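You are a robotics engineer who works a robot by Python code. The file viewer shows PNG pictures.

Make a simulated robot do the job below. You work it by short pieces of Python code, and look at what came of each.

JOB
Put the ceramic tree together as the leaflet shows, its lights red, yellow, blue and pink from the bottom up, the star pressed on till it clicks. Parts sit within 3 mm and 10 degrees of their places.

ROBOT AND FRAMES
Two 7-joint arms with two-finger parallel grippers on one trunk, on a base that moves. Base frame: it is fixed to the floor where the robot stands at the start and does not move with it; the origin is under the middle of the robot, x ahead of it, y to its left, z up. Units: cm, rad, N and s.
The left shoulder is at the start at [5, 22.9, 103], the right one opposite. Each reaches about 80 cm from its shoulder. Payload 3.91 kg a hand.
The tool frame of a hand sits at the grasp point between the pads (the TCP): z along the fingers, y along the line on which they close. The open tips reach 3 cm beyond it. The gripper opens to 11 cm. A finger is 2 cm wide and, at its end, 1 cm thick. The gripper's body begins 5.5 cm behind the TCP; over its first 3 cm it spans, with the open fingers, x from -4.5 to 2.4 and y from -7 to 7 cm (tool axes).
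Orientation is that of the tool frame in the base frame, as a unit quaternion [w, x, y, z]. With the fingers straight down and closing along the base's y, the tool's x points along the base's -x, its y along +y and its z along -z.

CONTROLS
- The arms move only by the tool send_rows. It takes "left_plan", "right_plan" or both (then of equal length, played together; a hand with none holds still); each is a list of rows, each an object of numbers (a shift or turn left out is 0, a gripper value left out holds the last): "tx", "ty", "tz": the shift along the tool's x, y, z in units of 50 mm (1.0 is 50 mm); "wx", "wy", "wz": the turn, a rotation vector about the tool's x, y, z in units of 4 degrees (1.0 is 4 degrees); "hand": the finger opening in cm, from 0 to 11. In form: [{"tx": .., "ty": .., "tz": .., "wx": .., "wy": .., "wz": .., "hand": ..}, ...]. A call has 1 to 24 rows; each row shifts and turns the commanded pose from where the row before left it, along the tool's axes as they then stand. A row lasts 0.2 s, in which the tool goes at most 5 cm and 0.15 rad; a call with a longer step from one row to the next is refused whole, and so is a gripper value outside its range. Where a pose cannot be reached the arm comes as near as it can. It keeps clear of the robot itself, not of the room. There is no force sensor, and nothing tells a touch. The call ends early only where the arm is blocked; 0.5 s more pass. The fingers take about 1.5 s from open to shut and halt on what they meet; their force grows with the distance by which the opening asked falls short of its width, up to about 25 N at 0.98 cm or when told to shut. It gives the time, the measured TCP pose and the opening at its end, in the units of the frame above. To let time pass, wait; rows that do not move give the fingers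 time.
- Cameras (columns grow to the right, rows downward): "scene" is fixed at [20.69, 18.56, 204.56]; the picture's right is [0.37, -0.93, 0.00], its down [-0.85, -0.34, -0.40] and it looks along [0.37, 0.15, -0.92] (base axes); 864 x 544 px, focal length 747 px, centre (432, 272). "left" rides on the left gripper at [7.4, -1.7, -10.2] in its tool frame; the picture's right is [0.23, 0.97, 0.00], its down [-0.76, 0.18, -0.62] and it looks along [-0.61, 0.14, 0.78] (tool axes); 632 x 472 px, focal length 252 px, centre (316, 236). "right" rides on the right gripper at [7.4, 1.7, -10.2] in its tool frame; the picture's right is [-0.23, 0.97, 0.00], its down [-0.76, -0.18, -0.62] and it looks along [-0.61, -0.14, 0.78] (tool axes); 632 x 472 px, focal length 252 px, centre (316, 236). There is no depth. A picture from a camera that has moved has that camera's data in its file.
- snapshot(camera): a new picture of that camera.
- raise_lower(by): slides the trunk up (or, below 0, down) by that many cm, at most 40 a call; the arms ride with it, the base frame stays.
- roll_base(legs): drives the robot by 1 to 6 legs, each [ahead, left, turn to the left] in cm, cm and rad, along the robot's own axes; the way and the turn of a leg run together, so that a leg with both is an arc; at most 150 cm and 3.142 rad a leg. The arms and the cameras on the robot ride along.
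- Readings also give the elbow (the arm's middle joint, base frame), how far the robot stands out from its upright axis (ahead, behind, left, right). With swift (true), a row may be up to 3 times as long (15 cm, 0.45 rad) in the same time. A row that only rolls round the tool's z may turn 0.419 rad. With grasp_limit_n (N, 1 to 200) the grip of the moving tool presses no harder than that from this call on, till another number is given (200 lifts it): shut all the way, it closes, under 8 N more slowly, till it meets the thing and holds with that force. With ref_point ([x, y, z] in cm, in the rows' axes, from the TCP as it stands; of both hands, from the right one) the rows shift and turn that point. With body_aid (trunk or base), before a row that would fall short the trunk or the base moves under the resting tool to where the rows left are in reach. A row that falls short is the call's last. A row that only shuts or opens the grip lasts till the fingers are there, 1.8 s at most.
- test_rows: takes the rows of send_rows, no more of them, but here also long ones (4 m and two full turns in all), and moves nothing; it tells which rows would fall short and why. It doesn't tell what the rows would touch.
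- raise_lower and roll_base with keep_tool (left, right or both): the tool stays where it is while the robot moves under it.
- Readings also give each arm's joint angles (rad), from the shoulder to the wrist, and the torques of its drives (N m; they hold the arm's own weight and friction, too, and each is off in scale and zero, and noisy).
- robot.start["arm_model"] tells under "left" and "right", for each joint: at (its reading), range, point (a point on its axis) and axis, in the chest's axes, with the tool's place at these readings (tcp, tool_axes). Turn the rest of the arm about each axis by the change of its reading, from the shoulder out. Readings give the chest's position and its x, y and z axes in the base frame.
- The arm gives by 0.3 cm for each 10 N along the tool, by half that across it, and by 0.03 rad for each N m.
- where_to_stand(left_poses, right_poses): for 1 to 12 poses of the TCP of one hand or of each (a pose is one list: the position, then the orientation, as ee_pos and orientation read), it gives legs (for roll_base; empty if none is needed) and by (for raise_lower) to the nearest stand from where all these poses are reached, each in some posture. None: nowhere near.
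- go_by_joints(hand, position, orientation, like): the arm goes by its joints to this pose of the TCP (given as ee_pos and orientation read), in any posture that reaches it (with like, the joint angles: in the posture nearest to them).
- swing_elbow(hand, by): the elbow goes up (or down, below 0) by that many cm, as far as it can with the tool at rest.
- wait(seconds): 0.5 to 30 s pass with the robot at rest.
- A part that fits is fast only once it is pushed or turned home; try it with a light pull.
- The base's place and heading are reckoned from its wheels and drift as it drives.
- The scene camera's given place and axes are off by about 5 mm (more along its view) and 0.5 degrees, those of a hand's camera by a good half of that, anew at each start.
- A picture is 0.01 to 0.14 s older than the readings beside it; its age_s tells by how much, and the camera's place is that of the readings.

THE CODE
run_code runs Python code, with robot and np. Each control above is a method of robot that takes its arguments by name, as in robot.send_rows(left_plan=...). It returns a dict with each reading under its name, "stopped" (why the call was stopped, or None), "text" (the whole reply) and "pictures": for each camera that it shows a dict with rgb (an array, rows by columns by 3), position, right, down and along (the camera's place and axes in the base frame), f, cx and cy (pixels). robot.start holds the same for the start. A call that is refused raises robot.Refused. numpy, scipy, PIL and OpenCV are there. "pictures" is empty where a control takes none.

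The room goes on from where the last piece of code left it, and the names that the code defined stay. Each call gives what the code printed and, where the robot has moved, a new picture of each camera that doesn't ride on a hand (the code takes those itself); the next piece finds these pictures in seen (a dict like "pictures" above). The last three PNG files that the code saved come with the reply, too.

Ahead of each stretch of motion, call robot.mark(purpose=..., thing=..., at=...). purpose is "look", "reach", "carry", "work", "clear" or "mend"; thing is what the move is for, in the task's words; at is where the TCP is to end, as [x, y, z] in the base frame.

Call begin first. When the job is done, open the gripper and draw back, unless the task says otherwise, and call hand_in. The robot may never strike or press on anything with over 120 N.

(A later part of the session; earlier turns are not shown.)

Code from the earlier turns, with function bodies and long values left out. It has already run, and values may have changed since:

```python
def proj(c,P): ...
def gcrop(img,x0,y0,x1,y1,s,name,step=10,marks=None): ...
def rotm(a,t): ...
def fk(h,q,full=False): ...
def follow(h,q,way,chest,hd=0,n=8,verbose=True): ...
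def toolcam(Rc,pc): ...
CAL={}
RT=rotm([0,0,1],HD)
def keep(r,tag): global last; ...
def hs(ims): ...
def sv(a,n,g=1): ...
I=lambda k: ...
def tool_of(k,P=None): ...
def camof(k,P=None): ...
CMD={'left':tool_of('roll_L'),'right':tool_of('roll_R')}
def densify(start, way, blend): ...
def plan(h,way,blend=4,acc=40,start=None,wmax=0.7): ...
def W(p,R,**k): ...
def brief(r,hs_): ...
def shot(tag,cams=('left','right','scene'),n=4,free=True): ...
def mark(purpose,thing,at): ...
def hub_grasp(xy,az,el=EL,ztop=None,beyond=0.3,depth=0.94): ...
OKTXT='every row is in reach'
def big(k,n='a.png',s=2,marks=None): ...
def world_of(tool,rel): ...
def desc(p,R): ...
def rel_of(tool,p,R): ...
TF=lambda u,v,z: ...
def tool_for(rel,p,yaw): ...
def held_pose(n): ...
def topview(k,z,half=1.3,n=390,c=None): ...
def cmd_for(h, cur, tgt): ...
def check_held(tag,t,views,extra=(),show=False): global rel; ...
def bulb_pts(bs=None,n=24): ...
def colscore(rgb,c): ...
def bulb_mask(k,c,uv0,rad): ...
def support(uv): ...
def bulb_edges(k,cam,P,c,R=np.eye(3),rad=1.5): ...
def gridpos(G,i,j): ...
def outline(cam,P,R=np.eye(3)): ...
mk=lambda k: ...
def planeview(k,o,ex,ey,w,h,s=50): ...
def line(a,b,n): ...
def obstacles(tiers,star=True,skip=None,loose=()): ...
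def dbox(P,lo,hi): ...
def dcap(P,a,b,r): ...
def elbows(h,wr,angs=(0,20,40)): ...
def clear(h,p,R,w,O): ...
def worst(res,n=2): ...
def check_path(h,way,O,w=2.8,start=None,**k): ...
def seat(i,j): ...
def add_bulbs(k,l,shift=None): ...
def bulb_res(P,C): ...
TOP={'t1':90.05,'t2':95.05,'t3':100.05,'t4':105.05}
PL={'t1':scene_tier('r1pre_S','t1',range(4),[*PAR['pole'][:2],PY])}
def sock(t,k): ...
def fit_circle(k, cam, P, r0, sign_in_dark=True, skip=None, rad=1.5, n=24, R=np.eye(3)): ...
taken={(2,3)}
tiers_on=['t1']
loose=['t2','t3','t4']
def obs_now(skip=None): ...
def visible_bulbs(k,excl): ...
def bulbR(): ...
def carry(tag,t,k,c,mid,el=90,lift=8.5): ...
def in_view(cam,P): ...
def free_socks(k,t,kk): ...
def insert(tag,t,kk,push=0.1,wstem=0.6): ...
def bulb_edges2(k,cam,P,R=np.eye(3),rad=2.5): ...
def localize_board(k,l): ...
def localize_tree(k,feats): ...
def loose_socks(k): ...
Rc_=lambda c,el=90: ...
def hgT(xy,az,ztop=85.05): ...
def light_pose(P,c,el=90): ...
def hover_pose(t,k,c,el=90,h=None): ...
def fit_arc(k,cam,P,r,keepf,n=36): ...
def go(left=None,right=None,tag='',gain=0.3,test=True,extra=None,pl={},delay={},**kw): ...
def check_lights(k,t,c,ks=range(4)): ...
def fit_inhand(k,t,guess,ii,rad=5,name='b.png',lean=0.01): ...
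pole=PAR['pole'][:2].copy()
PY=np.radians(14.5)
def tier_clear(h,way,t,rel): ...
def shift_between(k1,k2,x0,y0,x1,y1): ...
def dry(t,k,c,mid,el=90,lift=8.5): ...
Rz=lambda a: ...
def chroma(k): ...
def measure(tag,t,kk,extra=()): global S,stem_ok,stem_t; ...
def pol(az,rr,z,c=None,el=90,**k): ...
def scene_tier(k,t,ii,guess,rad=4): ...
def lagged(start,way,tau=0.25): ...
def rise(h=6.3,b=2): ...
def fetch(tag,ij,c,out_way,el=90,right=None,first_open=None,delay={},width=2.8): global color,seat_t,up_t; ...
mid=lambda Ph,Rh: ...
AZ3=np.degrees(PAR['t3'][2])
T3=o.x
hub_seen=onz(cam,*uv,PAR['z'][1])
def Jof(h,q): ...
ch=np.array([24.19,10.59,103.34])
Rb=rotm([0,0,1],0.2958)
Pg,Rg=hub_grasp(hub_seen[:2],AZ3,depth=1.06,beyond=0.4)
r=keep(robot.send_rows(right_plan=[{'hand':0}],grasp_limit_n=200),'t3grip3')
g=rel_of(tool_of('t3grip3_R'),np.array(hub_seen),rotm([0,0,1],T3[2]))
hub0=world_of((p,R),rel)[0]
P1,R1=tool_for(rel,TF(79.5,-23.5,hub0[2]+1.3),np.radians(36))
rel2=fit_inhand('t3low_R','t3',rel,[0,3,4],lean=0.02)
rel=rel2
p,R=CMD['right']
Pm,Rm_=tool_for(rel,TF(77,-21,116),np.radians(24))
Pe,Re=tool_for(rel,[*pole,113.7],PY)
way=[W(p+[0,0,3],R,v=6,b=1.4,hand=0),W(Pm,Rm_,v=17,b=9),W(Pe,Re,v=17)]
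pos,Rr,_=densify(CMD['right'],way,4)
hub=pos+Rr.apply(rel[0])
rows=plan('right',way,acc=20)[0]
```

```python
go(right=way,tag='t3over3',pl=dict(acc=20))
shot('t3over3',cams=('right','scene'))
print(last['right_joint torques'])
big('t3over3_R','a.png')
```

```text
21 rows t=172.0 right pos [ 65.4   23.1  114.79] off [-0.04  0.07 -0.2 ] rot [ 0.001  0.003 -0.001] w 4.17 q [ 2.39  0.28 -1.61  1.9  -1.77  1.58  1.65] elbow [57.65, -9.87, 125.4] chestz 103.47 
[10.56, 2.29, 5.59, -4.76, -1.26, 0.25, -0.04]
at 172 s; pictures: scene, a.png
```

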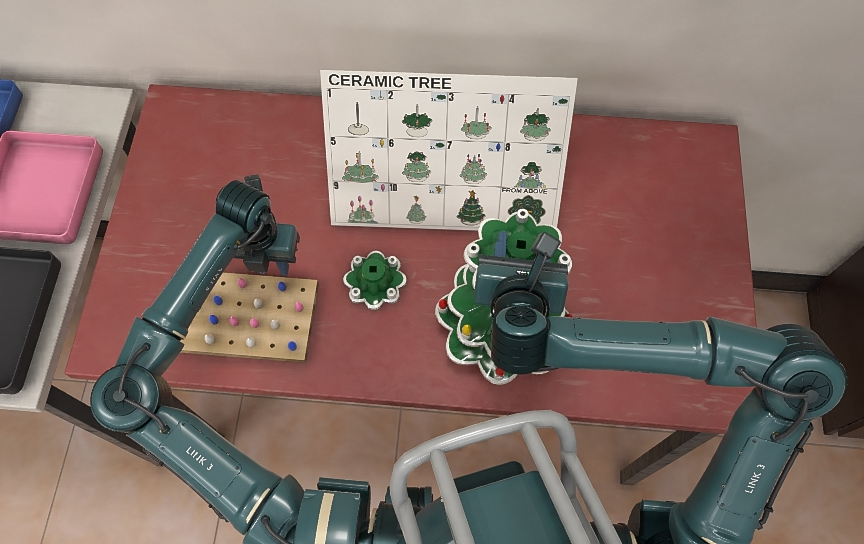

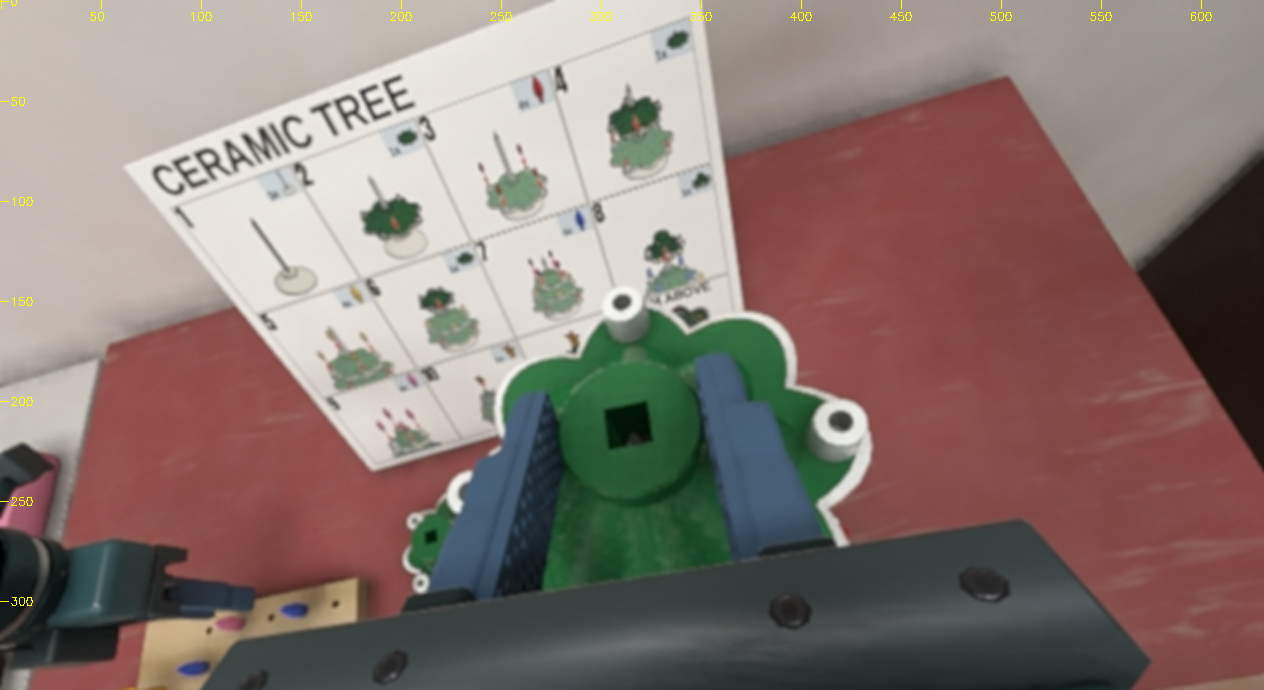

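```python
cur=check_held('t3over3','t3',{'t3over3_R':[0,3,4],'t3over3_S':[0,1,4]},extra=[('t4',[0,1,4])],show=True)
sv(hs([gcrop(I('t3over3_R'),295,192,335,232,12,None,10,[(*proj(camof('t3over3_R'),np.array([*pole,107.5]))[0],(255,0,0))]),gcrop(I('t3over3_S'),460,200,580,280,6,None,10)]),'b.png')
```

```text
in hand [-0.231 -0.031  2.068] res [-0.1  0.   0.   0.1  0.1 -0.1  0.2 -0.1  0.3]
by reading: hub [ 66.98  23.49 113.54] yaw 14.5 axis lean deg [0.07 0.13]
t3over3_R t4 hole yaw-sock 44.7 w 0.93
rms 0.5 it 1
  big ('prior', 'd_y2over_L') [ 2.8  1.5 -0.1 -1.2  0.9  0.6]
by pictures: hub [ 66.91  23.48 113.51] yaw 14.6 axis lean deg [0.05 0.06] off pole [-0.09  0.03] torques [10.56, 2.29, 5.59, -4.76, -1.26, 0.25, -0.04]
at 172 s; pictures: c.png, b.png
```

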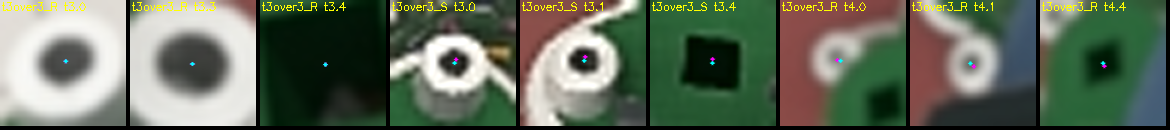

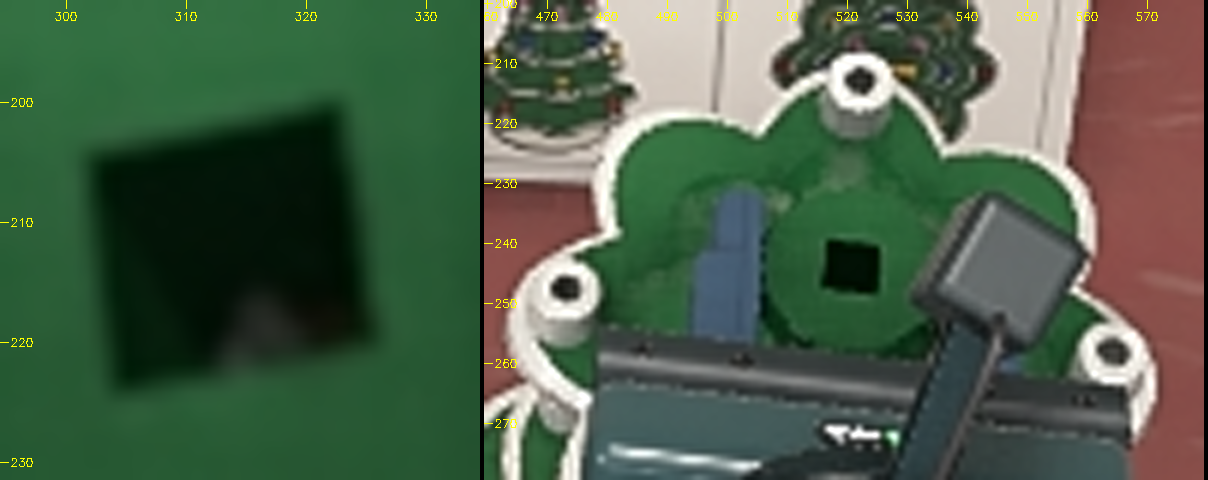

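```python
Rw=rotm([0,0,1],PY);tx=pole-[0.02,0]
Pa,Ra=cmd_for('right',cur,(np.array([*tx,113.1]),Rw))
go(right=[W(Pa,Ra,v=4,b=0.2),W(Pa-[0,0,2.2],Ra,v=4)],tag='t3pin',gain=0)
shot('t3pin',cams=('right','scene'))
cur=check_held('t3pin','t3',{'t3pin_R':[0,3,4],'t3pin_S':[0,1,3,4]},extra=[('t4',[0,1,4])],show=True)
big('t3pin_R','a.png')
```

```text
4 rows t=173.2 right pos [ 65.46  23.05 112.23] off [-0.04  0.02 -0.09] rot [-0.     0.003  0.001] w 4.17 q [ 2.35  0.28 -1.64  1.96 -1.81  1.57  1.71] elbow [58.37, -9.91, 124.64] chestz 103.47 
in hand [-0.233 -0.03   2.071] res [-0.  0.  0.  0.  0. -0.  0. -0.  0.]
by reading: hub [ 67.06  23.46 110.94] yaw 14.5 axis lean deg [0.03 0.15]
t3pin_R t4 hole yaw-sock 39.3 w 0.91
rms 0.51 it 1
  big ('t3pin_R', 't4', 0) [-2.8 -2.8]
  big ('prior', 'd_y2over_L') [ 2.8  1.5 -0.1 -1.2  0.9  0.6]
by pictures: hub [ 67.    23.43 110.95] yaw 14.5 axis lean deg [ 0.05 -0.02] off pole [ 0.   -0.02] torques [11.29, 1.88, 5.49, -4.69, -1.22, 0.26, -0.12]
at 173 s; pictures: scene, c.png, a.png
```

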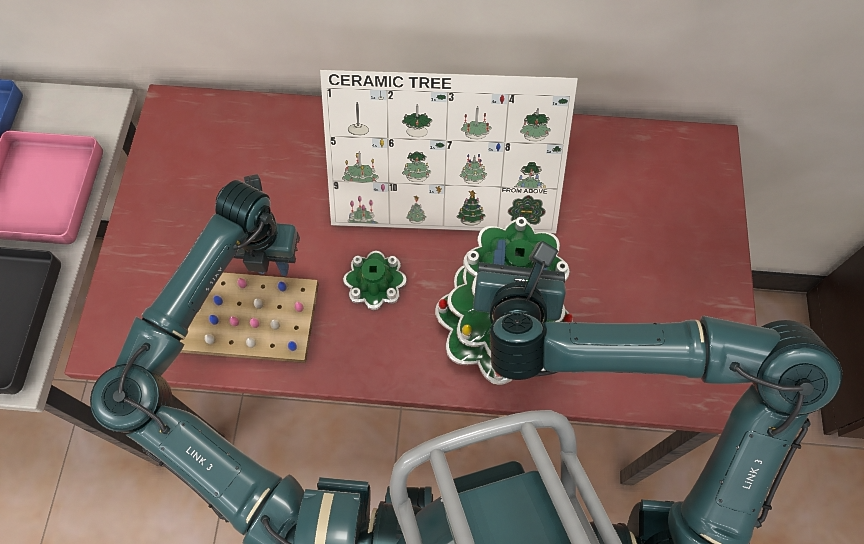

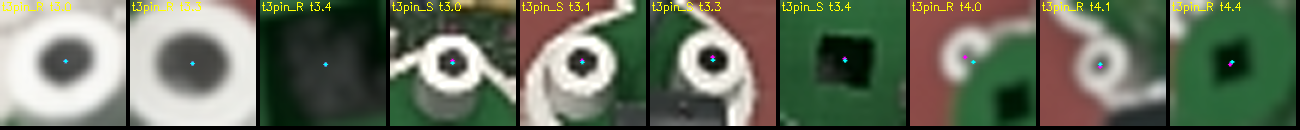

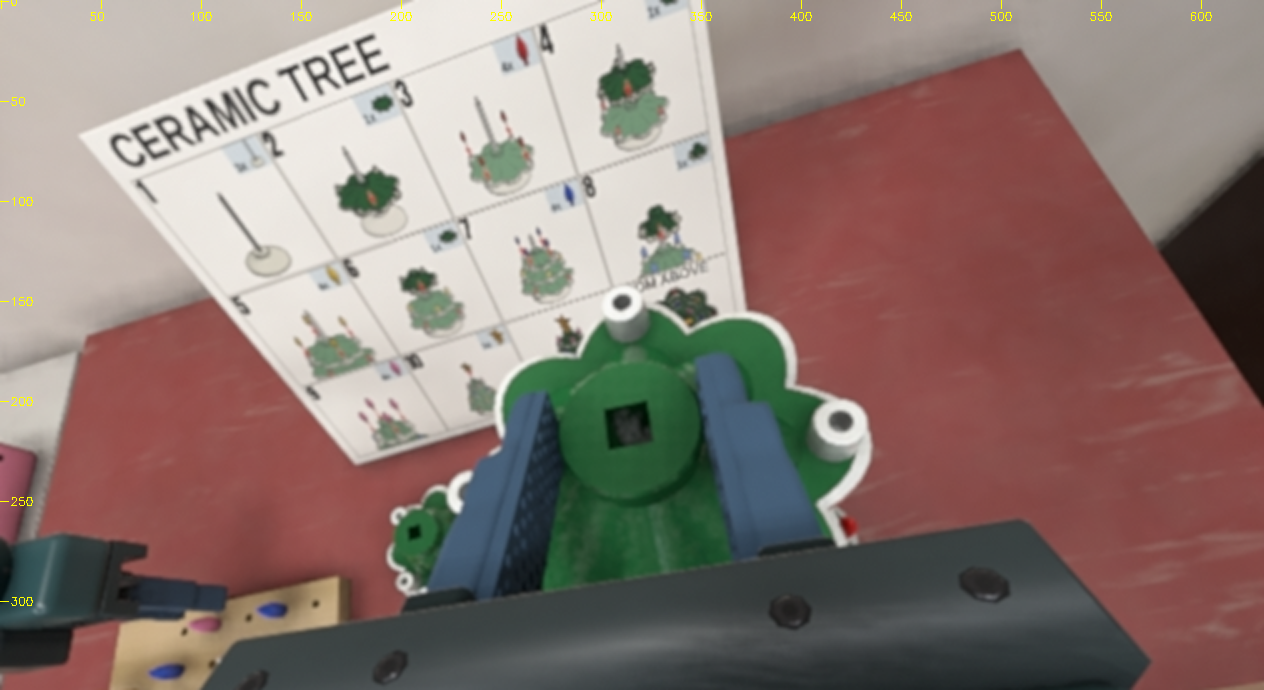

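```python
p,R=CMD['right'];d=0.7*(tx-cur[0][:2])
go(right=[W(p+[d[0],d[1],-1.05],R,v=2)],tag='t3sh',gain=0)
shot('t3sh',cams=('right','scene'))
cur=check_held('t3sh','t3',{'t3sh_R':[0,3,4],'t3sh_S':[0,1,3,4]},extra=[('t4',[1,4])])
sv(hs([gcrop(I('t3pin_R'),295,192,335,232,12,None,10),gcrop(I('t3sh_R'),295,192,335,232,12,None,10)]),'b.png')
```

```text
3 rows t=174.3 right pos [ 65.53  23.02 111.15] off [ 0.04 -0.02 -0.12] rot [-0.002  0.003 -0.   ] w 4.17 q [ 2.34  0.27 -1.65  1.98 -1.83  1.57  1.74] elbow [58.42, -9.28, 124.28] chestz 103.47 
in hand [-0.231 -0.023  2.071] res [ 0.  -0.  -0.  -0.  -0.   0.  -0.1  0.  -0.1]
by reading: hub [ 67.07  23.46 109.87] yaw 14.5 axis lean deg [0.06 0.11]
t3sh_R t4 hole yaw-sock 39.6 w 0.93
rms 0.5 it 1
  big ('t3pin_R', 't4', 0) [-2.8 -2.8]
  big ('prior', 'd_y2over_L') [ 2.8  1.5 -0.1 -1.2  0.9  0.6]
by pictures: hub [ 66.97  23.49 109.84] yaw 14.5 axis lean deg [0.06 0.1 ] off pole [-0.03  0.04] torques [10.72, 2.55, 5.47, -4.13, -1.3, 0.24, -0.09]
at 174 s; pictures: scene, b.png
```

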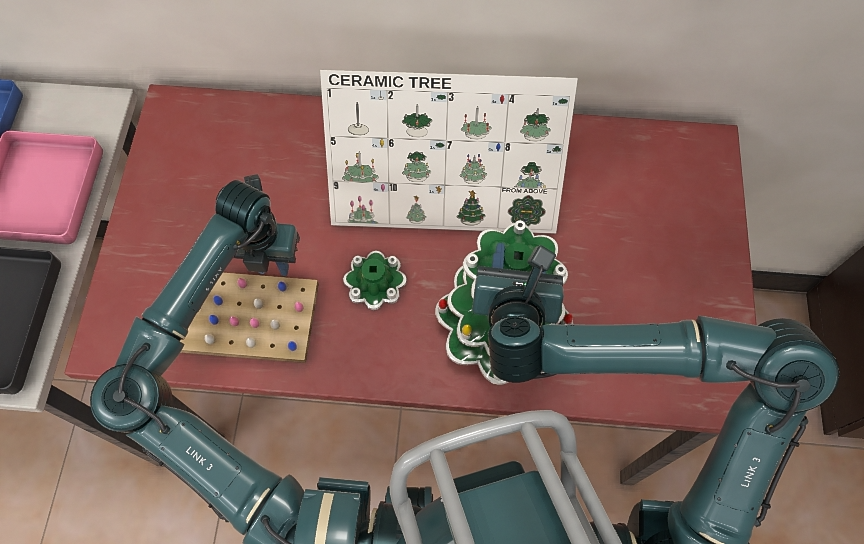

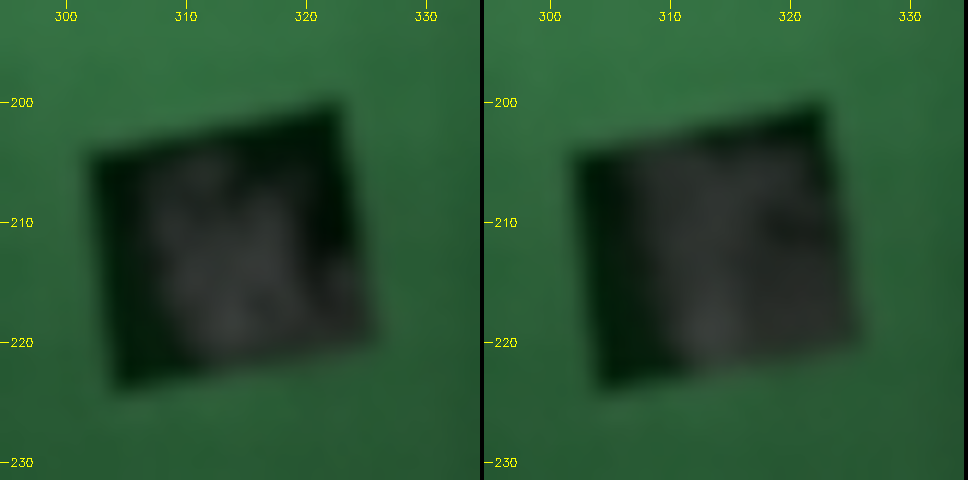

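```python
p,R=CMD['right'];hz=world_of((p,R),rel)[0][2];print(hz,TOP)
dz=TOP['t3']-0.17-hz
go(right=[W(p+[0,0,dz+0.9],R,v=8,b=0),W(p+[0,0,dz],R,v=2)],tag='t3down',gain=0)
shot('t3down',cams=('right','scene'))
rel3=fit_inhand('t3down_R','t3',rel,[0,3],name=None);print(desc(*world_of(tool_of('t3down_R'),rel3)),last['right_joint torques'])
big('t3down_R','a.png')
```

```text
109.96216025020806 {'t1': 90.05, 't2': 95.2, 't3': 100.3, 't4': 105.4}
9 rows t=176.4 right pos [ 65.38  22.96 101.71] off [-0.11 -0.08  0.28] rot [ 0.001 -0.006  0.001] w 4.17 q [ 2.21  0.22 -1.79  2.12 -2.02  1.55  1.98] elbow [60.88, -7.23, 121.11] chestz 103.42 
in hand [-0.229 -0.028  2.066] res [ 0. -0.  0.  0.  0. -0.  0.]
hub [ 67.    23.41 100.31] yaw 14.5 axis lean deg [-0.27  0.01] [8.55, 0.21, 3.28, -1.74, -0.09, 0.0, 0.09]
at 176 s; pictures: scene, a.png
```

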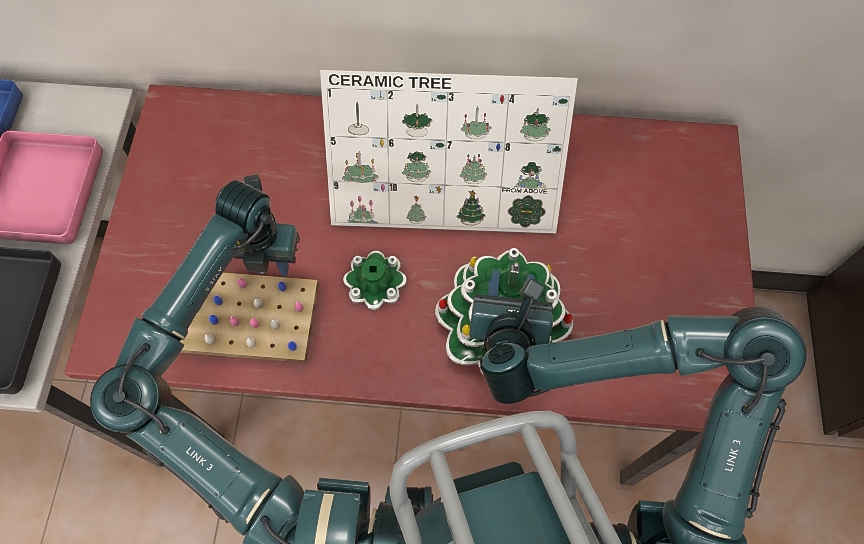

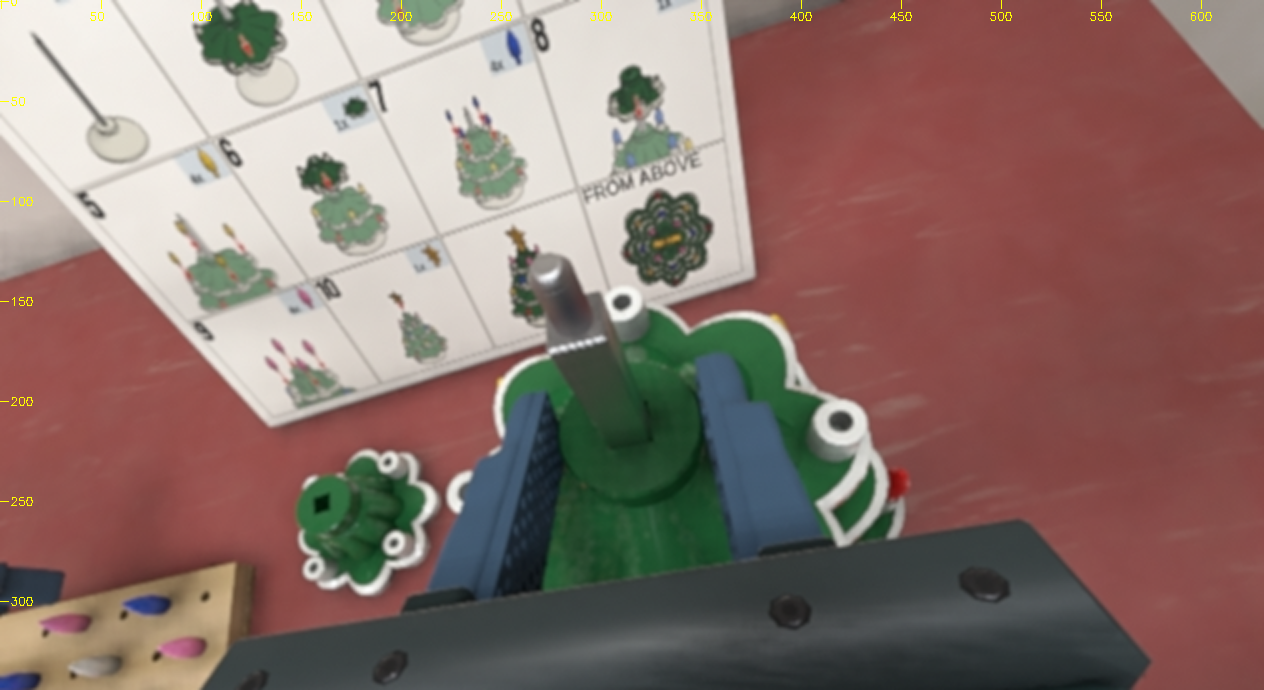

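```python
p,R=CMD['right'];fw=np.array([np.cos(PY),np.sin(PY),0])
for (u,v,z,c,el) in [(69,-21,110,40,10),(69,-21,108,40,5),(68,-21,112,45,15)]:
    Rp=Rc_(c,el);Pp=TF(u,v,z)
    wr=[W(p-4.4*fw+[0,0,3.2],R,v=10,b=1.5),W(TF(64.5,-4.5,p[2]+5),Rc_(5,27),b=4),W(Pp,Rp)]
    rows=plan('right',wr)[0]
    tc=toolcam(*CAL['right'])
    print(len(rows),robot.test_rows(right_plan=rows[:24])['text'],[proj(tc,Rp.T@(np.array([*pole,zz])-Pp))[0].round(0) for zz in (97,105.4,114)])
    q=follow('right',last['right_joint angles'],[('a',w['p'],w['R']) for w in wr],np.array(last['chest position']),0.2958,verbose=False);print(q.round(2),(Rb@fk('right',q,True)[2][3]+ch).round(0))
```

```text
12 right hand would fall short: row 7, 8, 9, 10, 11, 12 (row 7: joint 4 at its end (1 is at the shoulder); short by 2.4 cm and 0.087 rad; another posture of the arm reaches the last pose; with body_aid the robot looks for a place from which the rows are in reach) [array([213., 226.]), array([175., 178.]), array([116., 102.])]
[ 1.56  1.59 -1.17  2.29 -1.4   0.47  0.09] [ 46. -39. 104.]
12 right hand would fall short: row 7, 8, 9, 10, 11, 12 (row 7: joint 4 at its end (1 is at the shoulder); short by 3.4 cm and 0.14 rad; another posture of the arm reaches the last pose; with body_aid the robot looks for a place from which the rows are in reach) [array([209., 229.]), array([171., 176.]), array([114.,  94.])]
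[ 1.43  1.64 -1.19  2.33 -1.44  0.26  0.05] [ 45. -40. 104.]
12 right hand would fall short: row 7, 8, 9 (row 7: joint 4 at its end (1 is at the shoulder); short by 2.3 cm and 0.087 rad; another posture of the arm reaches the last pose; with body_aid the robot looks for a place from which the rows are in reach) [array([233., 209.]), array([200., 164.]), array([148.,  92.])]
[ 1.63  1.54 -1.11  2.21 -1.16  0.67 -0.08] [ 47. -39. 104.]
at 176 s; pictures: scene
```

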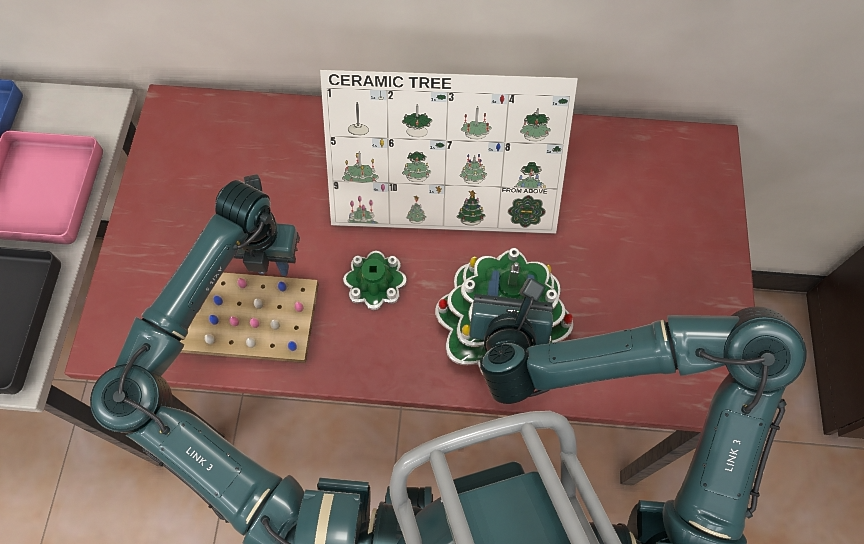

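```python
tiers_on.append('t3');loose.remove('t3');PL['t3']=np.array([*pole,PY])
print(RT.T@p)
for (u,v,z,c,el) in [(74,-20,111,45,15),(73,-20,111,50,15),(75,-20,110,50,12)]:
    Rp=Rc_(c,el);Pp=TF(u,v,z)
    wr=[W(p-4.2*fw+[0,0,3.6],R,v=10,b=1.5),W(TF(67,-4,109),Rc_(8,29),b=4),W(Pp,Rp)]
    rows=plan('right',wr)[0]
    print(len(rows),robot.test_rows(right_plan=rows[:24])['text'],[proj(tc,Rp.T@(np.array([*pole,zz])-Pp))[0].round(0) for zz in (97,105.4,114)])
    q=follow('right',last['right_joint angles'],[('a',w['p'],w['R']) for w in wr],np.array(last['chest position']),0.2958,verbose=True)
pos,Rr,_=densify(CMD['right'],wr,4);O=obs_now()
for i in range(0,330,30): print(i,(RT.T@pos[i]).round(1),sorted([(v[0],n,v[1]) for n,v in clear('right',pos[i],Rr[i].as_matrix(),5.5,O).items()])[:3])
```

```text
[ 69.365   2.796 101.434]
12 every row is in reach [array([201., 236.]), array([156., 192.]), array([ 82., 118.])]
a          err 0.00 margin 0.34 [ 2.36  0.21 -1.73  2.17 -1.85  1.56  2.01] elbow [ 58.  -8. 125.]
a          err 0.00 margin 0.19 [ 2.25  0.62 -1.6   2.32 -1.99  1.48  1.63] elbow [ 60. -20. 120.]
a          err 0.00 margin 0.14 [ 1.58  1.37 -1.14  2.05 -1.26  0.65 -0.09] elbow [ 52. -36. 104.]
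13 every row is in reach [array([217., 221.]), array([178., 175.]), array([114., 100.])]
a          err 0.00 margin 0.34 [ 2.36  0.21 -1.73  2.17 -1.85  1.56  2.01] elbow [ 58.  -8. 125.]
a          err 0.00 margin 0.19 [ 2.25  0.62 -1.6   2.32 -1.99  1.48  1.63] elbow [ 60. -20. 120.]
a          err 0.00 margin 0.13 [ 1.55  1.38 -1.11  2.03 -1.08  0.68 -0.28] elbow [ 52. -36. 104.]
13 every row is in reach [array([203., 233.]), array([161., 186.]), array([ 91., 108.])]
a          err 0.00 margin 0.34 [ 2.36  0.21 -1.73  2.17 -1.85  1.56  2.01] elbow [ 58.  -8. 125.]
a          err 0.00 margin 0.19 [ 2.25  0.62 -1.6   2.32 -1.99  1.48  1.63] elbow [ 60. -20. 120.]
a          err 0.00 margin 0.14 [ 1.49  1.35 -1.12  1.99 -1.04  0.6  -0.38] elbow [ 52. -36. 104.]
0 [ 69.4   2.8 101.4] [(0.7, 't3', 'finger'), (2.0, 'pole', 'finger'), (3.9, 't2', 'finger')]
30 [ 67.9   2.9 102.7] [(0.8, 't3', 'finger'), (2.0, 'pole', 'finger'), (5.1, 't2', 'finger')]
60 [ 66.5   2.9 103.9] [(2.0, 't3', 'finger'), (2.3, 'pole', 'finger'), (6.5, 't2', 'finger')]
90 [ 65.5   2.6 105. ] [(2.6, 'pole', 'finger'), (3.2, 't3', 'finger'), (7.7, 't2', 'finger')]
120 [ 65.6   1.3 106. ] [(1.9, 'pole', 'finger'), (3.6, 't3', 'finger'), (8.5, 't2', 'finger')]
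150 [ 66.   -0.3 106.9] [(1.2, 'pole', 'finger'), (4.3, 't3', 'finger'), (9.4, 't2', 'finger')]
180 [ 66.5  -1.8 107.7] [(1.0, 'pole', 'finger'), (5.1, 't3', 'finger'), (10.2, 't2', 'finger')]
210 [ 66.9  -3.3 108.4] [(1.7, 'pole', 'finger'), (5.9, 't3', 'finger'), (10.9, 't2', 'finger')]
240 [ 67.5  -4.7 108.8] [(2.8, 'pole', 'finger'), (6.6, 't3', 'finger'), (11.6, 't2', 'finger')]
270 [ 68.1  -6.1 109.1] [(3.9, 'pole', 'finger'), (7.2, 't3', 'finger'), (12.1, 't2', 'finger')]
300 [ 68.7  -7.4 109.2] [(5.0, 'pole', 'finger'), (7.8, 't3', 'finger'), (12.5, 't2', 'finger')]
at 176 s; pictures: scene
```

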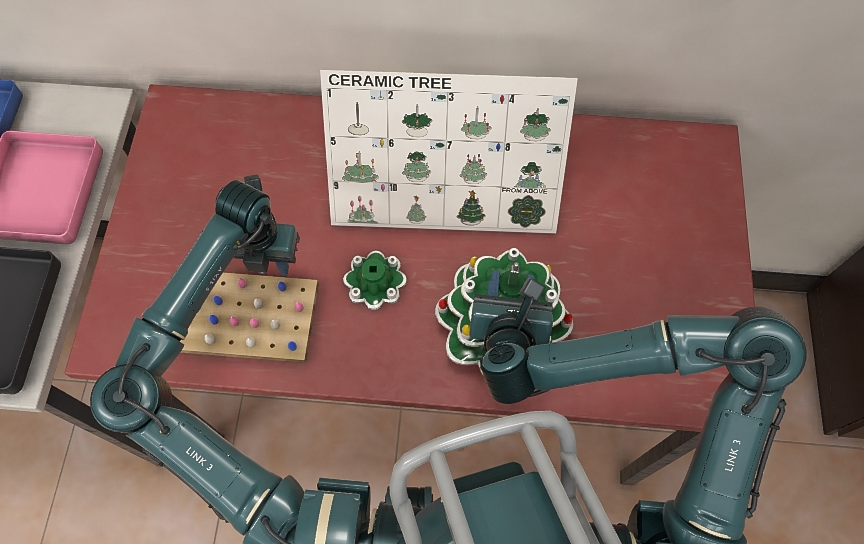

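```python
Rp=Rc_(52,15);Pp=TF(73.5,-23,111.5)
wr=[W(p-4.2*fw+[0,0,3.9],R,v=10,b=1.5),W(TF(66.7,-4,110.2),Rc_(8,29),b=4),W(Pp,Rp)]
rows=plan('right',wr)[0];t=robot.test_rows(right_plan=rows)['text'];print(t,[proj(tc,Rp.T@(np.array([*pole,zz])-Pp))[0].round(0) for zz in (97,105.4,114)]);assert t.startswith(OKTXT)
mark('clear','tier 3',Pp);keep(robot.send_rows(right_plan=[{'hand':5.5}]),'open');print(last['right_width'])
fetch('b1',(3,3),0,[],right=wr,delay={'left':6})
shot('b1grip',cams=('right',))
PL['t3']=scene_tier('b1grip_S','t3',[0,1,2,3],[*pole,PY])
big('b1grip_R','a.png')
```

```text
every row is in reach [array([212., 211.]), array([174., 167.]), array([115.,  96.])]
5.58
path clearance [(7.2, 'star', 'body', 588), (8.1, 'looset4', 'finger', 588), (12.3, 'leaflet', 'cam', 576), (21.6, 'lights', 'body', 564)]
13 rows t=180.4 left pos [59.06 62.12 84.89] off [0.18 0.14 0.02] rot [-0.004 -0.001 -0.001] w 2.77 q [ 1.73  1.11 -1.77  1.56 -1.5   1.51  0.44] elbow [29.16, 64.01, 105.38] chestz 103.45 
t=180.4 right pos [ 76.99  -0.47 111.51] off [-0.02 -0.06  0.01] rot [ 0.    -0.003  0.002] w 5.58 q [ 1.97  1.43 -1.57  1.93 -0.79  0.71 -0.56] elbow [50.21, -37.22, 105.97] chestz 103.45 
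board fix [ 0.123 -0.023 -0.065 -0.    -0.     0.   ] rms 0.66 bulbs 2 of 2
seat in tool [-0.256 -0.011  3.228] width 1.37
b1grip_S t3 placed [67.064 23.454] 14.47 res [-0.02  0.04  0.02  0.01  0.02 -0.04 -0.04  0.04  0.13  0.01]
at 182 s; pictures: scene, a.png
```

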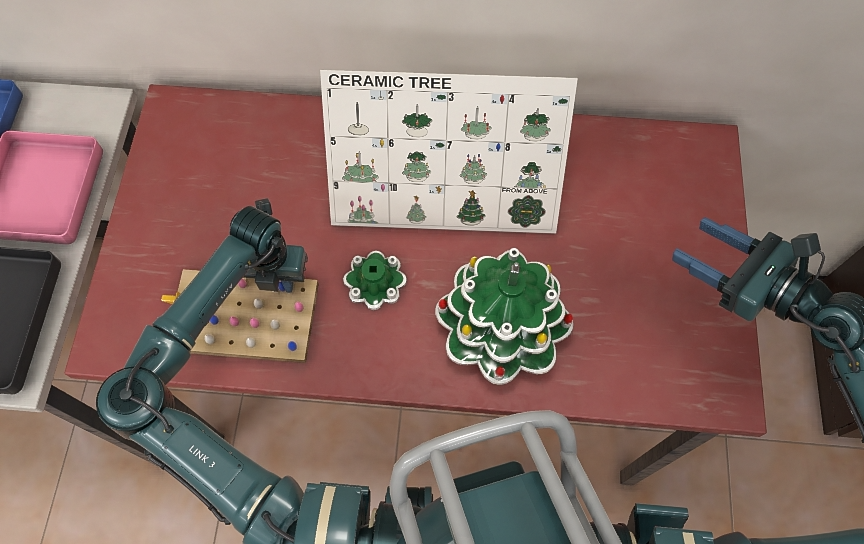

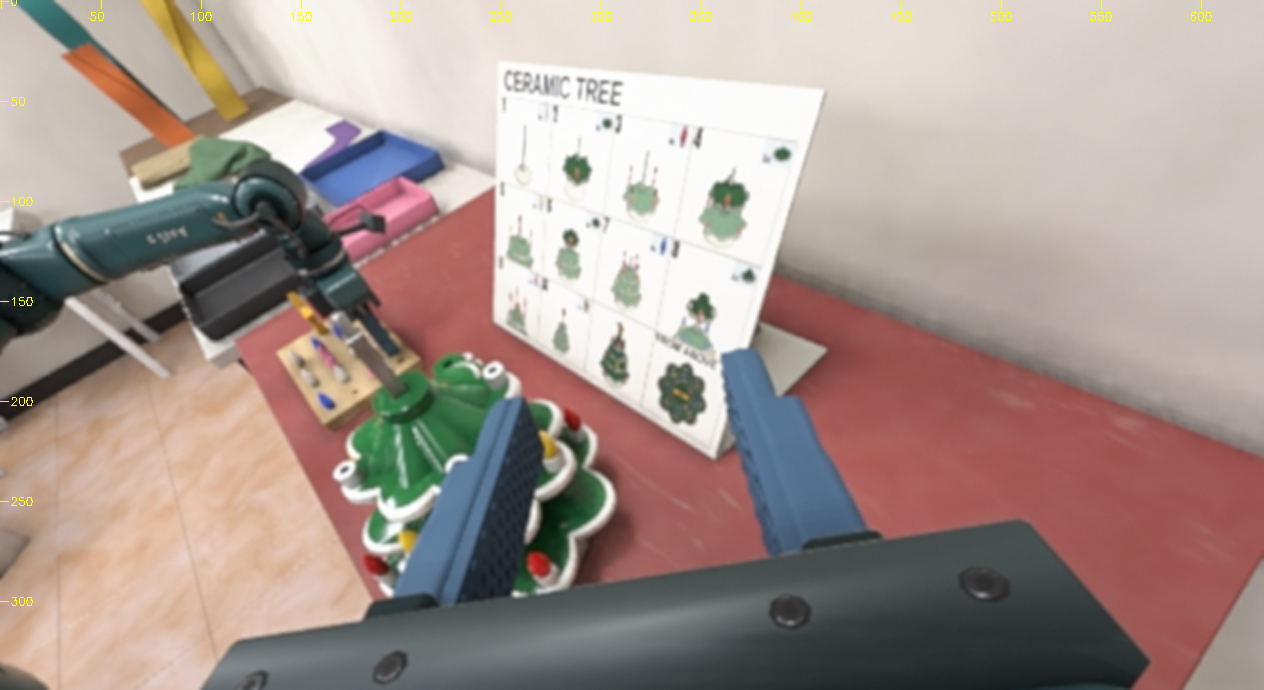

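```python
mid=lambda Ph,Rh:[W(TF(78,17,106.5),Rh,b=6),W(Ph+[0,0,2.6],Rh,b=2.5)]
dry('t3',0,0,mid)
```

```text
path clearance [(2.8, 'pole', 'body', 588), (3.8, 't3', 'finger', 588), (7.1, 'star', 'body', 0), (7.2, 'lights', 'finger', 588)]
15 every row is in reach
stem clearance [(4.4, 't3'), (5.5, 'pole'), (6.2, 'lights')]
at 182 s; pictures: scene
```

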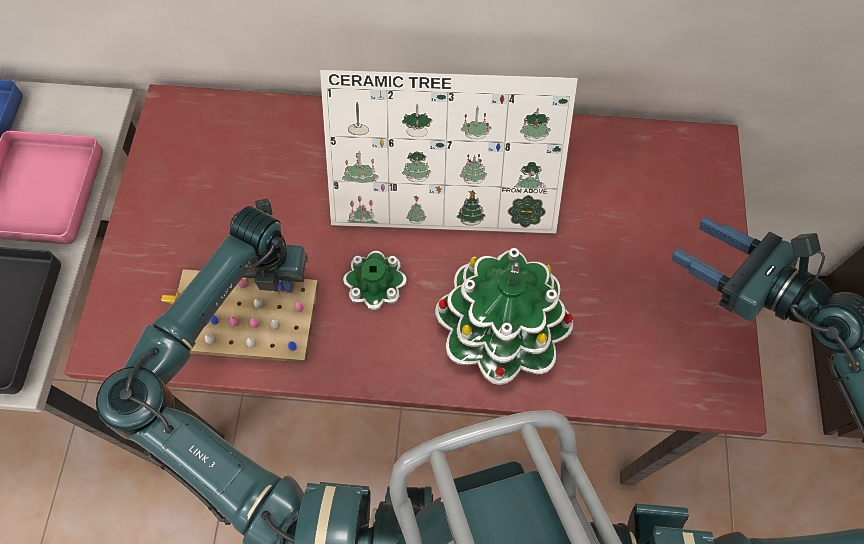

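```python
carry('b1','t3',0,0,mid)
measure('b1','t3',0,loose_socks('b1over_L'))
```

```text
path clearance [(2.8, 'pole', 'body', 588), (3.8, 't3', 'finger', 588), (7.1, 'star', 'body', 0), (7.2, 'lights', 'finger', 588)]
15 rows t=185.3 left pos [ 73.42  25.18 103.2 ] off [-0.02  0.05 -0.13] rot [-0.     0.002 -0.001] w 1.37 q [ 2.    0.06 -1.65  1.01 -1.18  1.75  0.97] elbow [49.27, 42.11, 116.21] chestz 103.29 
tree fix [ 0.26   0.072 -0.098  0.001  0.001  0.002] res [ 0.1 -0.7  0.7 -1.5 -0.4  0.5 -0.4  0.9]
hole r 0.362 rms 0.07 vs map [-0.02 -0.01  0.  ]; stem shift px [ 0.21 -0.58] cm [0.045 0.003 0.   ]
hole minus stem end [-0.204 -0.11  -1.36 ]
at 185 s; pictures: scene, b.png, a.png
```

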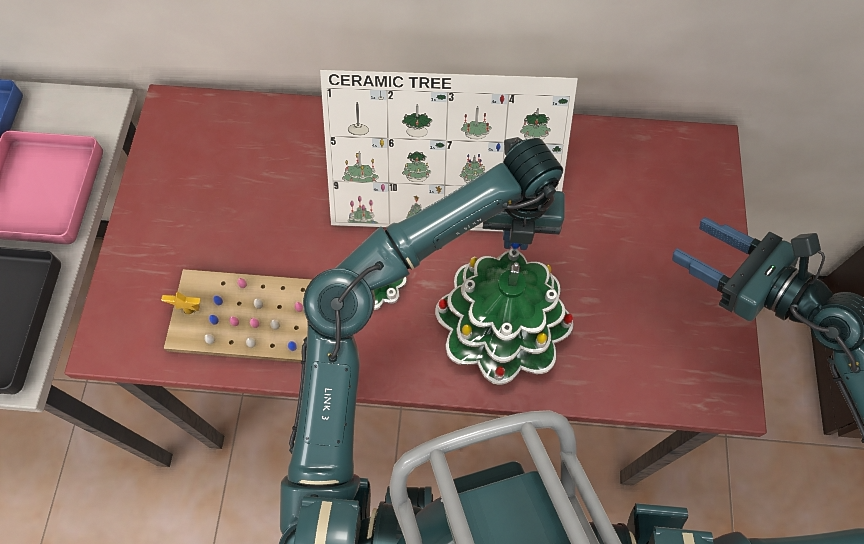

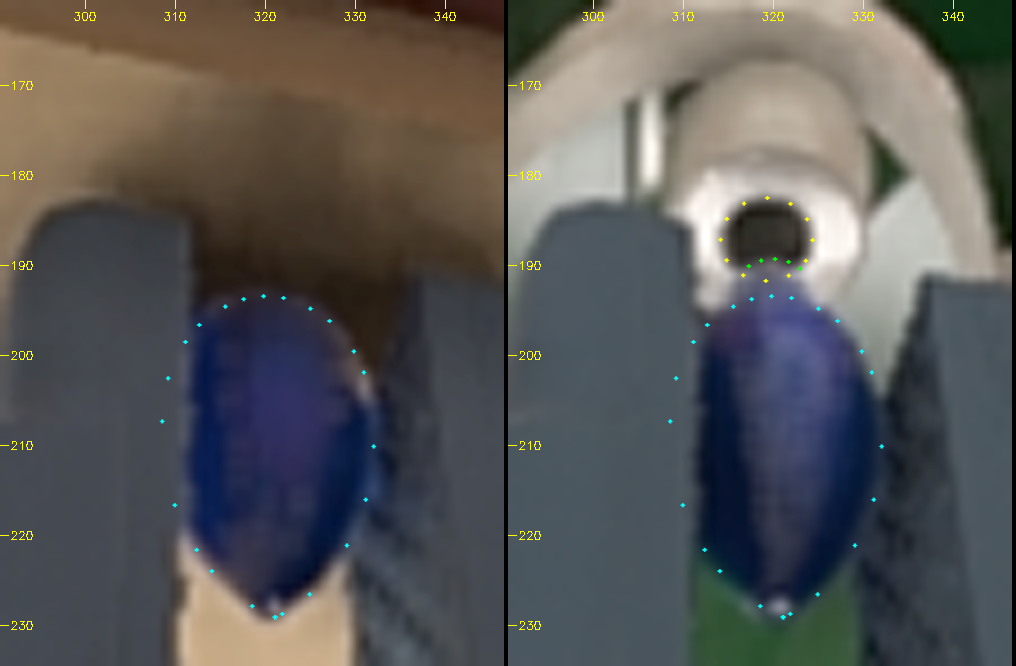

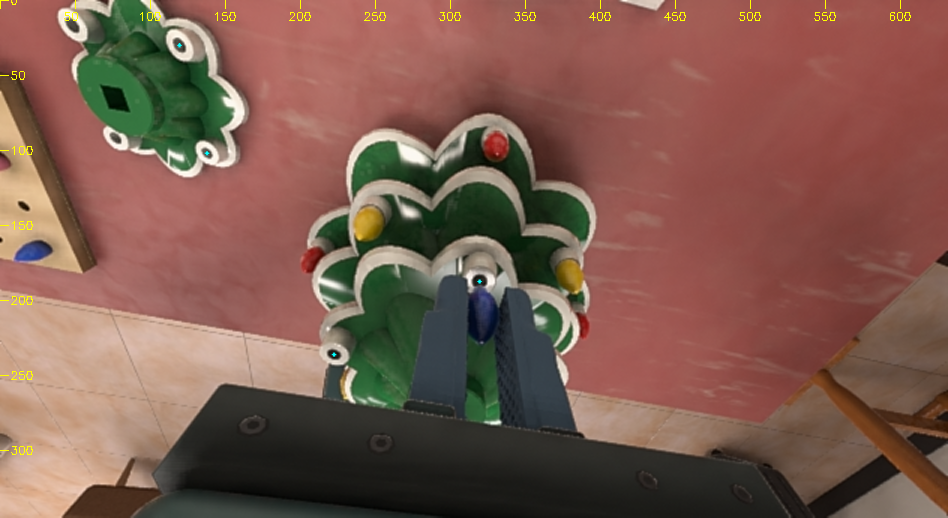

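```python
ok=insert('b1','t3',0,wstem=0);print(ok)
```

```text
5 rows t=186.6 left pos [ 73.19  25.14 100.9 ] off [-0.24  0.02  0.27] rot [-0.003 -0.003 -0.002] w 1.37 q [ 1.97  0.09 -1.66  1.09 -1.19  1.7   1.01] elbow [49.16, 42.86, 115.11] chestz 103.29 
slip px 0 0 match 0.98 z over command 0.27 dtorque [-1.7 -0.4 -0.4  0.7  0.1  0.2  0. ]
True
at 187 s; pictures: scene, c.png
```

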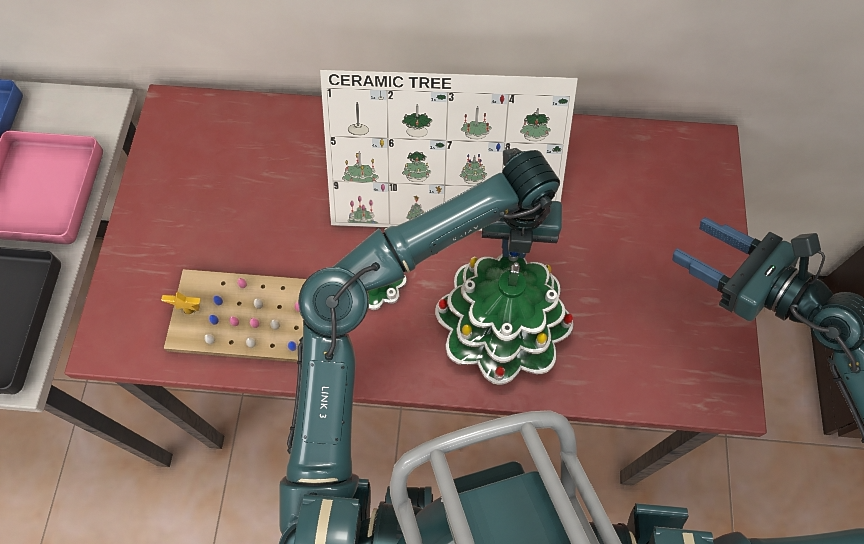

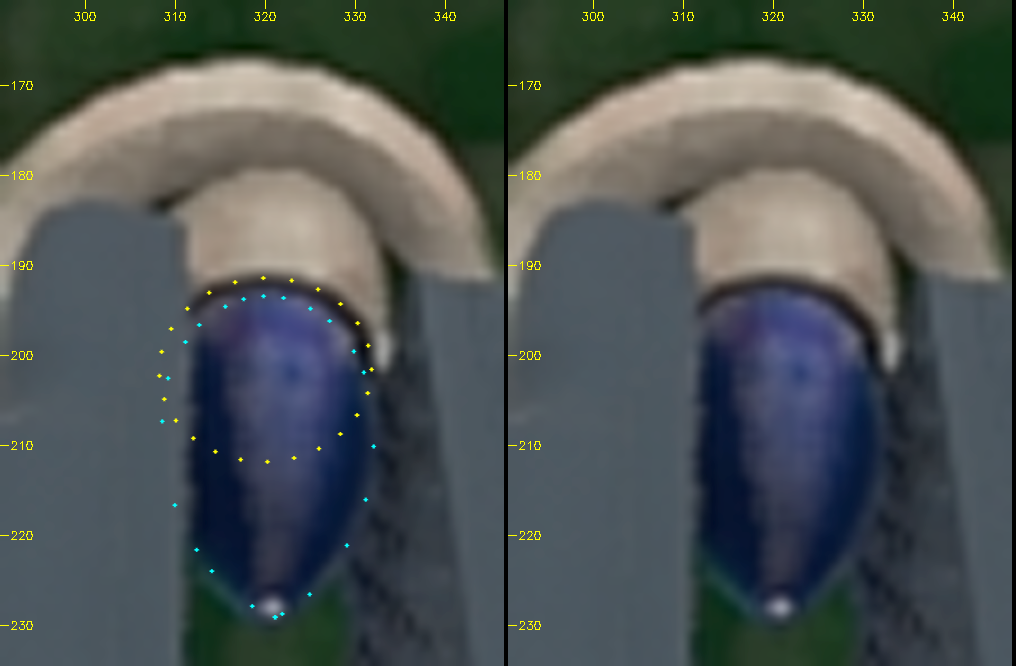

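```python
def fetch_dry(ij,c,out_way,el=90,width=2.8):
    Pk,Rk=light_pose(seat(*ij),c,el)
    way=out_way+[W(Pk+[0,0,8.5],Rk,b=3.5),W(Pk+[0,0,4.5],Rk,v=14,b=0),W(Pk,Rk,v=7)]
    O=obs_now();rest=[seat(i,j) for i in range(4) for j in range(5) if (i,j) not in taken and (i,j)!=ij]
    O['board bulbs']=(np.vstack([line(p+[0,0,.6],p+[0,0,2.1],4) for p in rest]),0.7)
    pos,R,seg=densify(CMD['left'],way,4);Rm=R.as_matrix();best={}
    for i in list(range(0,600,8))+[599]:
        for n,v in clear('left',pos[i],Rm[i],width,O).items():
            if n=='lights' and i<40: continue
            if n not in best or v[0]<best[n][0]:best[n]=(v[0],v[1],i)
    print('clearance',sorted([(v[0],n,v[1],v[2]) for n,v in best.items()])[:5])
    rows=plan('left',way)[0];print(len(rows),robot.test_rows(left_plan=rows[:24])['text'])
ow=rise()+[W(TF(76.5,20,106),Rc_(-12,90),b=7)]
fetch_dry((2,0),-45,ow)
print([(ij,(RT.T@seat(*ij)).round(1)) for ij in [(2,0),(1,0),(0,4),(1,1),(1,2),(2,4),(3,1)]])
```

```text
clearance [(0.8, 'board bulbs', 'finger', 584), (1.2, 'star', 'finger', 584), (1.4, 'pole', 'body', 0), (1.5, 't3', 'finger', 0), (2.2, 'lights', 'finger', 40)]
21 every row is in reach
[((2, 0), array([70.9, 52.7, 81.6])), ((1, 0), array([67.3, 52.7, 81.6])), ((0, 4), array([63.7, 38.4, 81.6])), ((1, 1), array([67.3, 49.1, 81.6])), ((1, 2), array([67.3, 45.5, 81.6])), ((2, 4), array([70.9, 38.4, 81.6])), ((3, 1), array([74.5, 49.2, 81.6]))]
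at 187 s; pictures: scene
```

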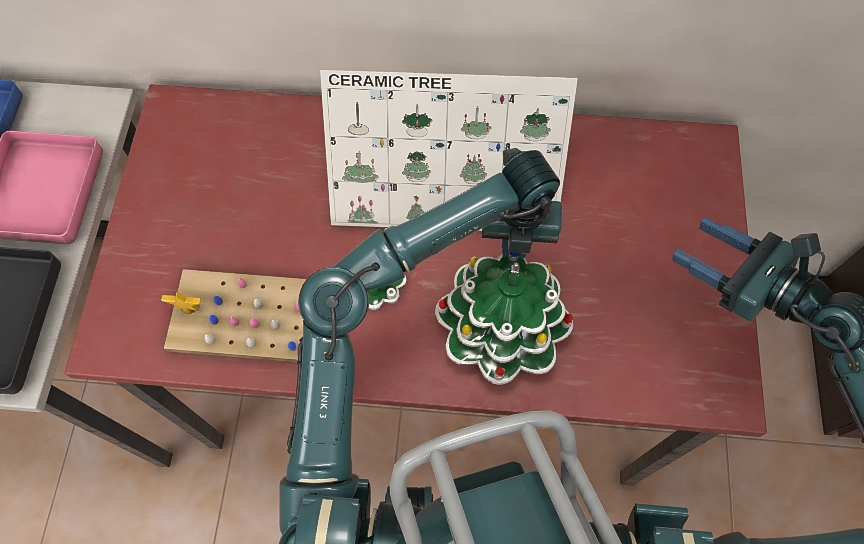

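```python
fetch('b2',(2,0),-45,ow,first_open='blue light')
PL['t3']=scene_tier('b2grip_S','t3',[1,2,3],PL['t3'])
mid=lambda Ph,Rh:[W(Ph+RT@np.array([0,9,2.5]),Rh,b=6),W(Ph+[0,0,2.2],Rh,b=2.2)]
dry('t3',1,-85,mid)
```

```text
path clearance [(0.7, 'lights', 'finger', 0), (1.2, 'star', 'finger', 588), (1.4, 'pole', 'body', 0), (1.5, 't3', 'finger', 0)]
21 rows t=192.0 left pos [52.07 71.24 84.91] off [-0.18  0.02  0.04] rot [0.004 0.001 0.001] w 2.83 q [ 1.72  1.32 -1.74  1.48 -1.53  1.55 -0.63] elbow [22.66, 64.89, 104.61] chestz 103.4 
board fix [ 0.106 -0.103 -0.013 -0.     0.     0.001] rms 0.77 bulbs 3 of 3
seat in tool [-0.069 -0.075  3.369] width 1.39
b2grip_S t3 placed [66.998 23.426] 15.07 res [ 0.1   0.04 -0.05 -0.   -0.06 -0.04 -0.01 -0.05]
path clearance [(0.9, 'star', 'finger', 0), (3.4, 't3', 'finger', 588), (4.1, 'pole', 'body', 588), (6.6, 'lights', 'finger', 588)]
16 every row is in reach
stem clearance [(1.8, 'star'), (4.9, 't3'), (7.2, 'pole')]
at 193 s; pictures: scene
```

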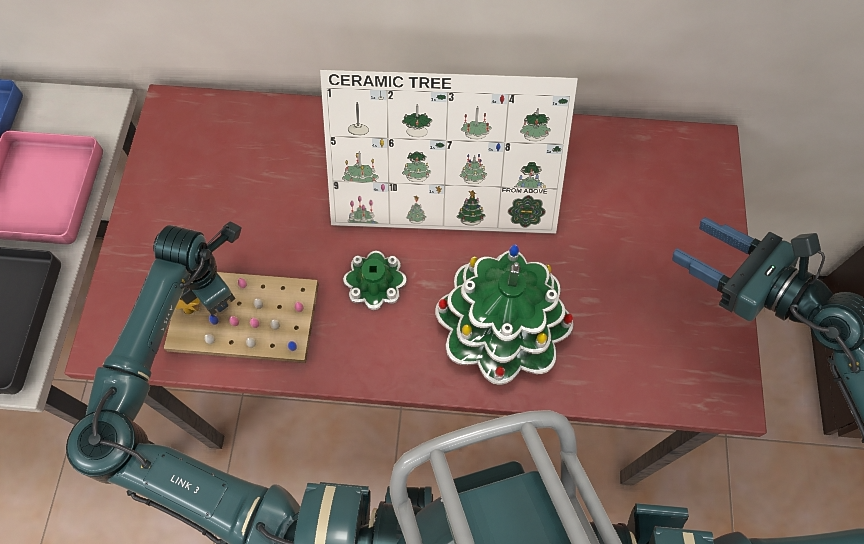

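```python
carry('b2','t3',1,-85,mid)
measure('b2','t3',1,loose_socks('b2over_L'))
```

```text
path clearance [(0.9, 'star', 'finger', 0), (3.4, 't3', 'finger', 588), (4.1, 'pole', 'body', 588), (6.6, 'lights', 'finger', 588)]
16 rows t=196.9 left pos [ 65.04  29.6  103.73] off [-0.35  0.11  0.26] rot [ 0.001  0.004 -0.001] w 1.39 q [ 2.05  0.38 -1.61  1.5  -1.13  1.74 -0.33] elbow [44.81, 50.64, 116.82] chestz 103.29 
tree fix [ 0.134 -0.18  -0.02   0.001  0.     0.   ] res [-0.1 -1.   0.   0.4  0.   0.4]
hole r 0.374 rms 0.09 vs map [-0.02  0.03  0.  ]; stem shift px [0.08 2.52] cm [-0.181  0.05  -0.   ]
hole minus stem end [ 0.159  0.131 -1.731]
at 197 s; pictures: scene, b.png, a.png
```

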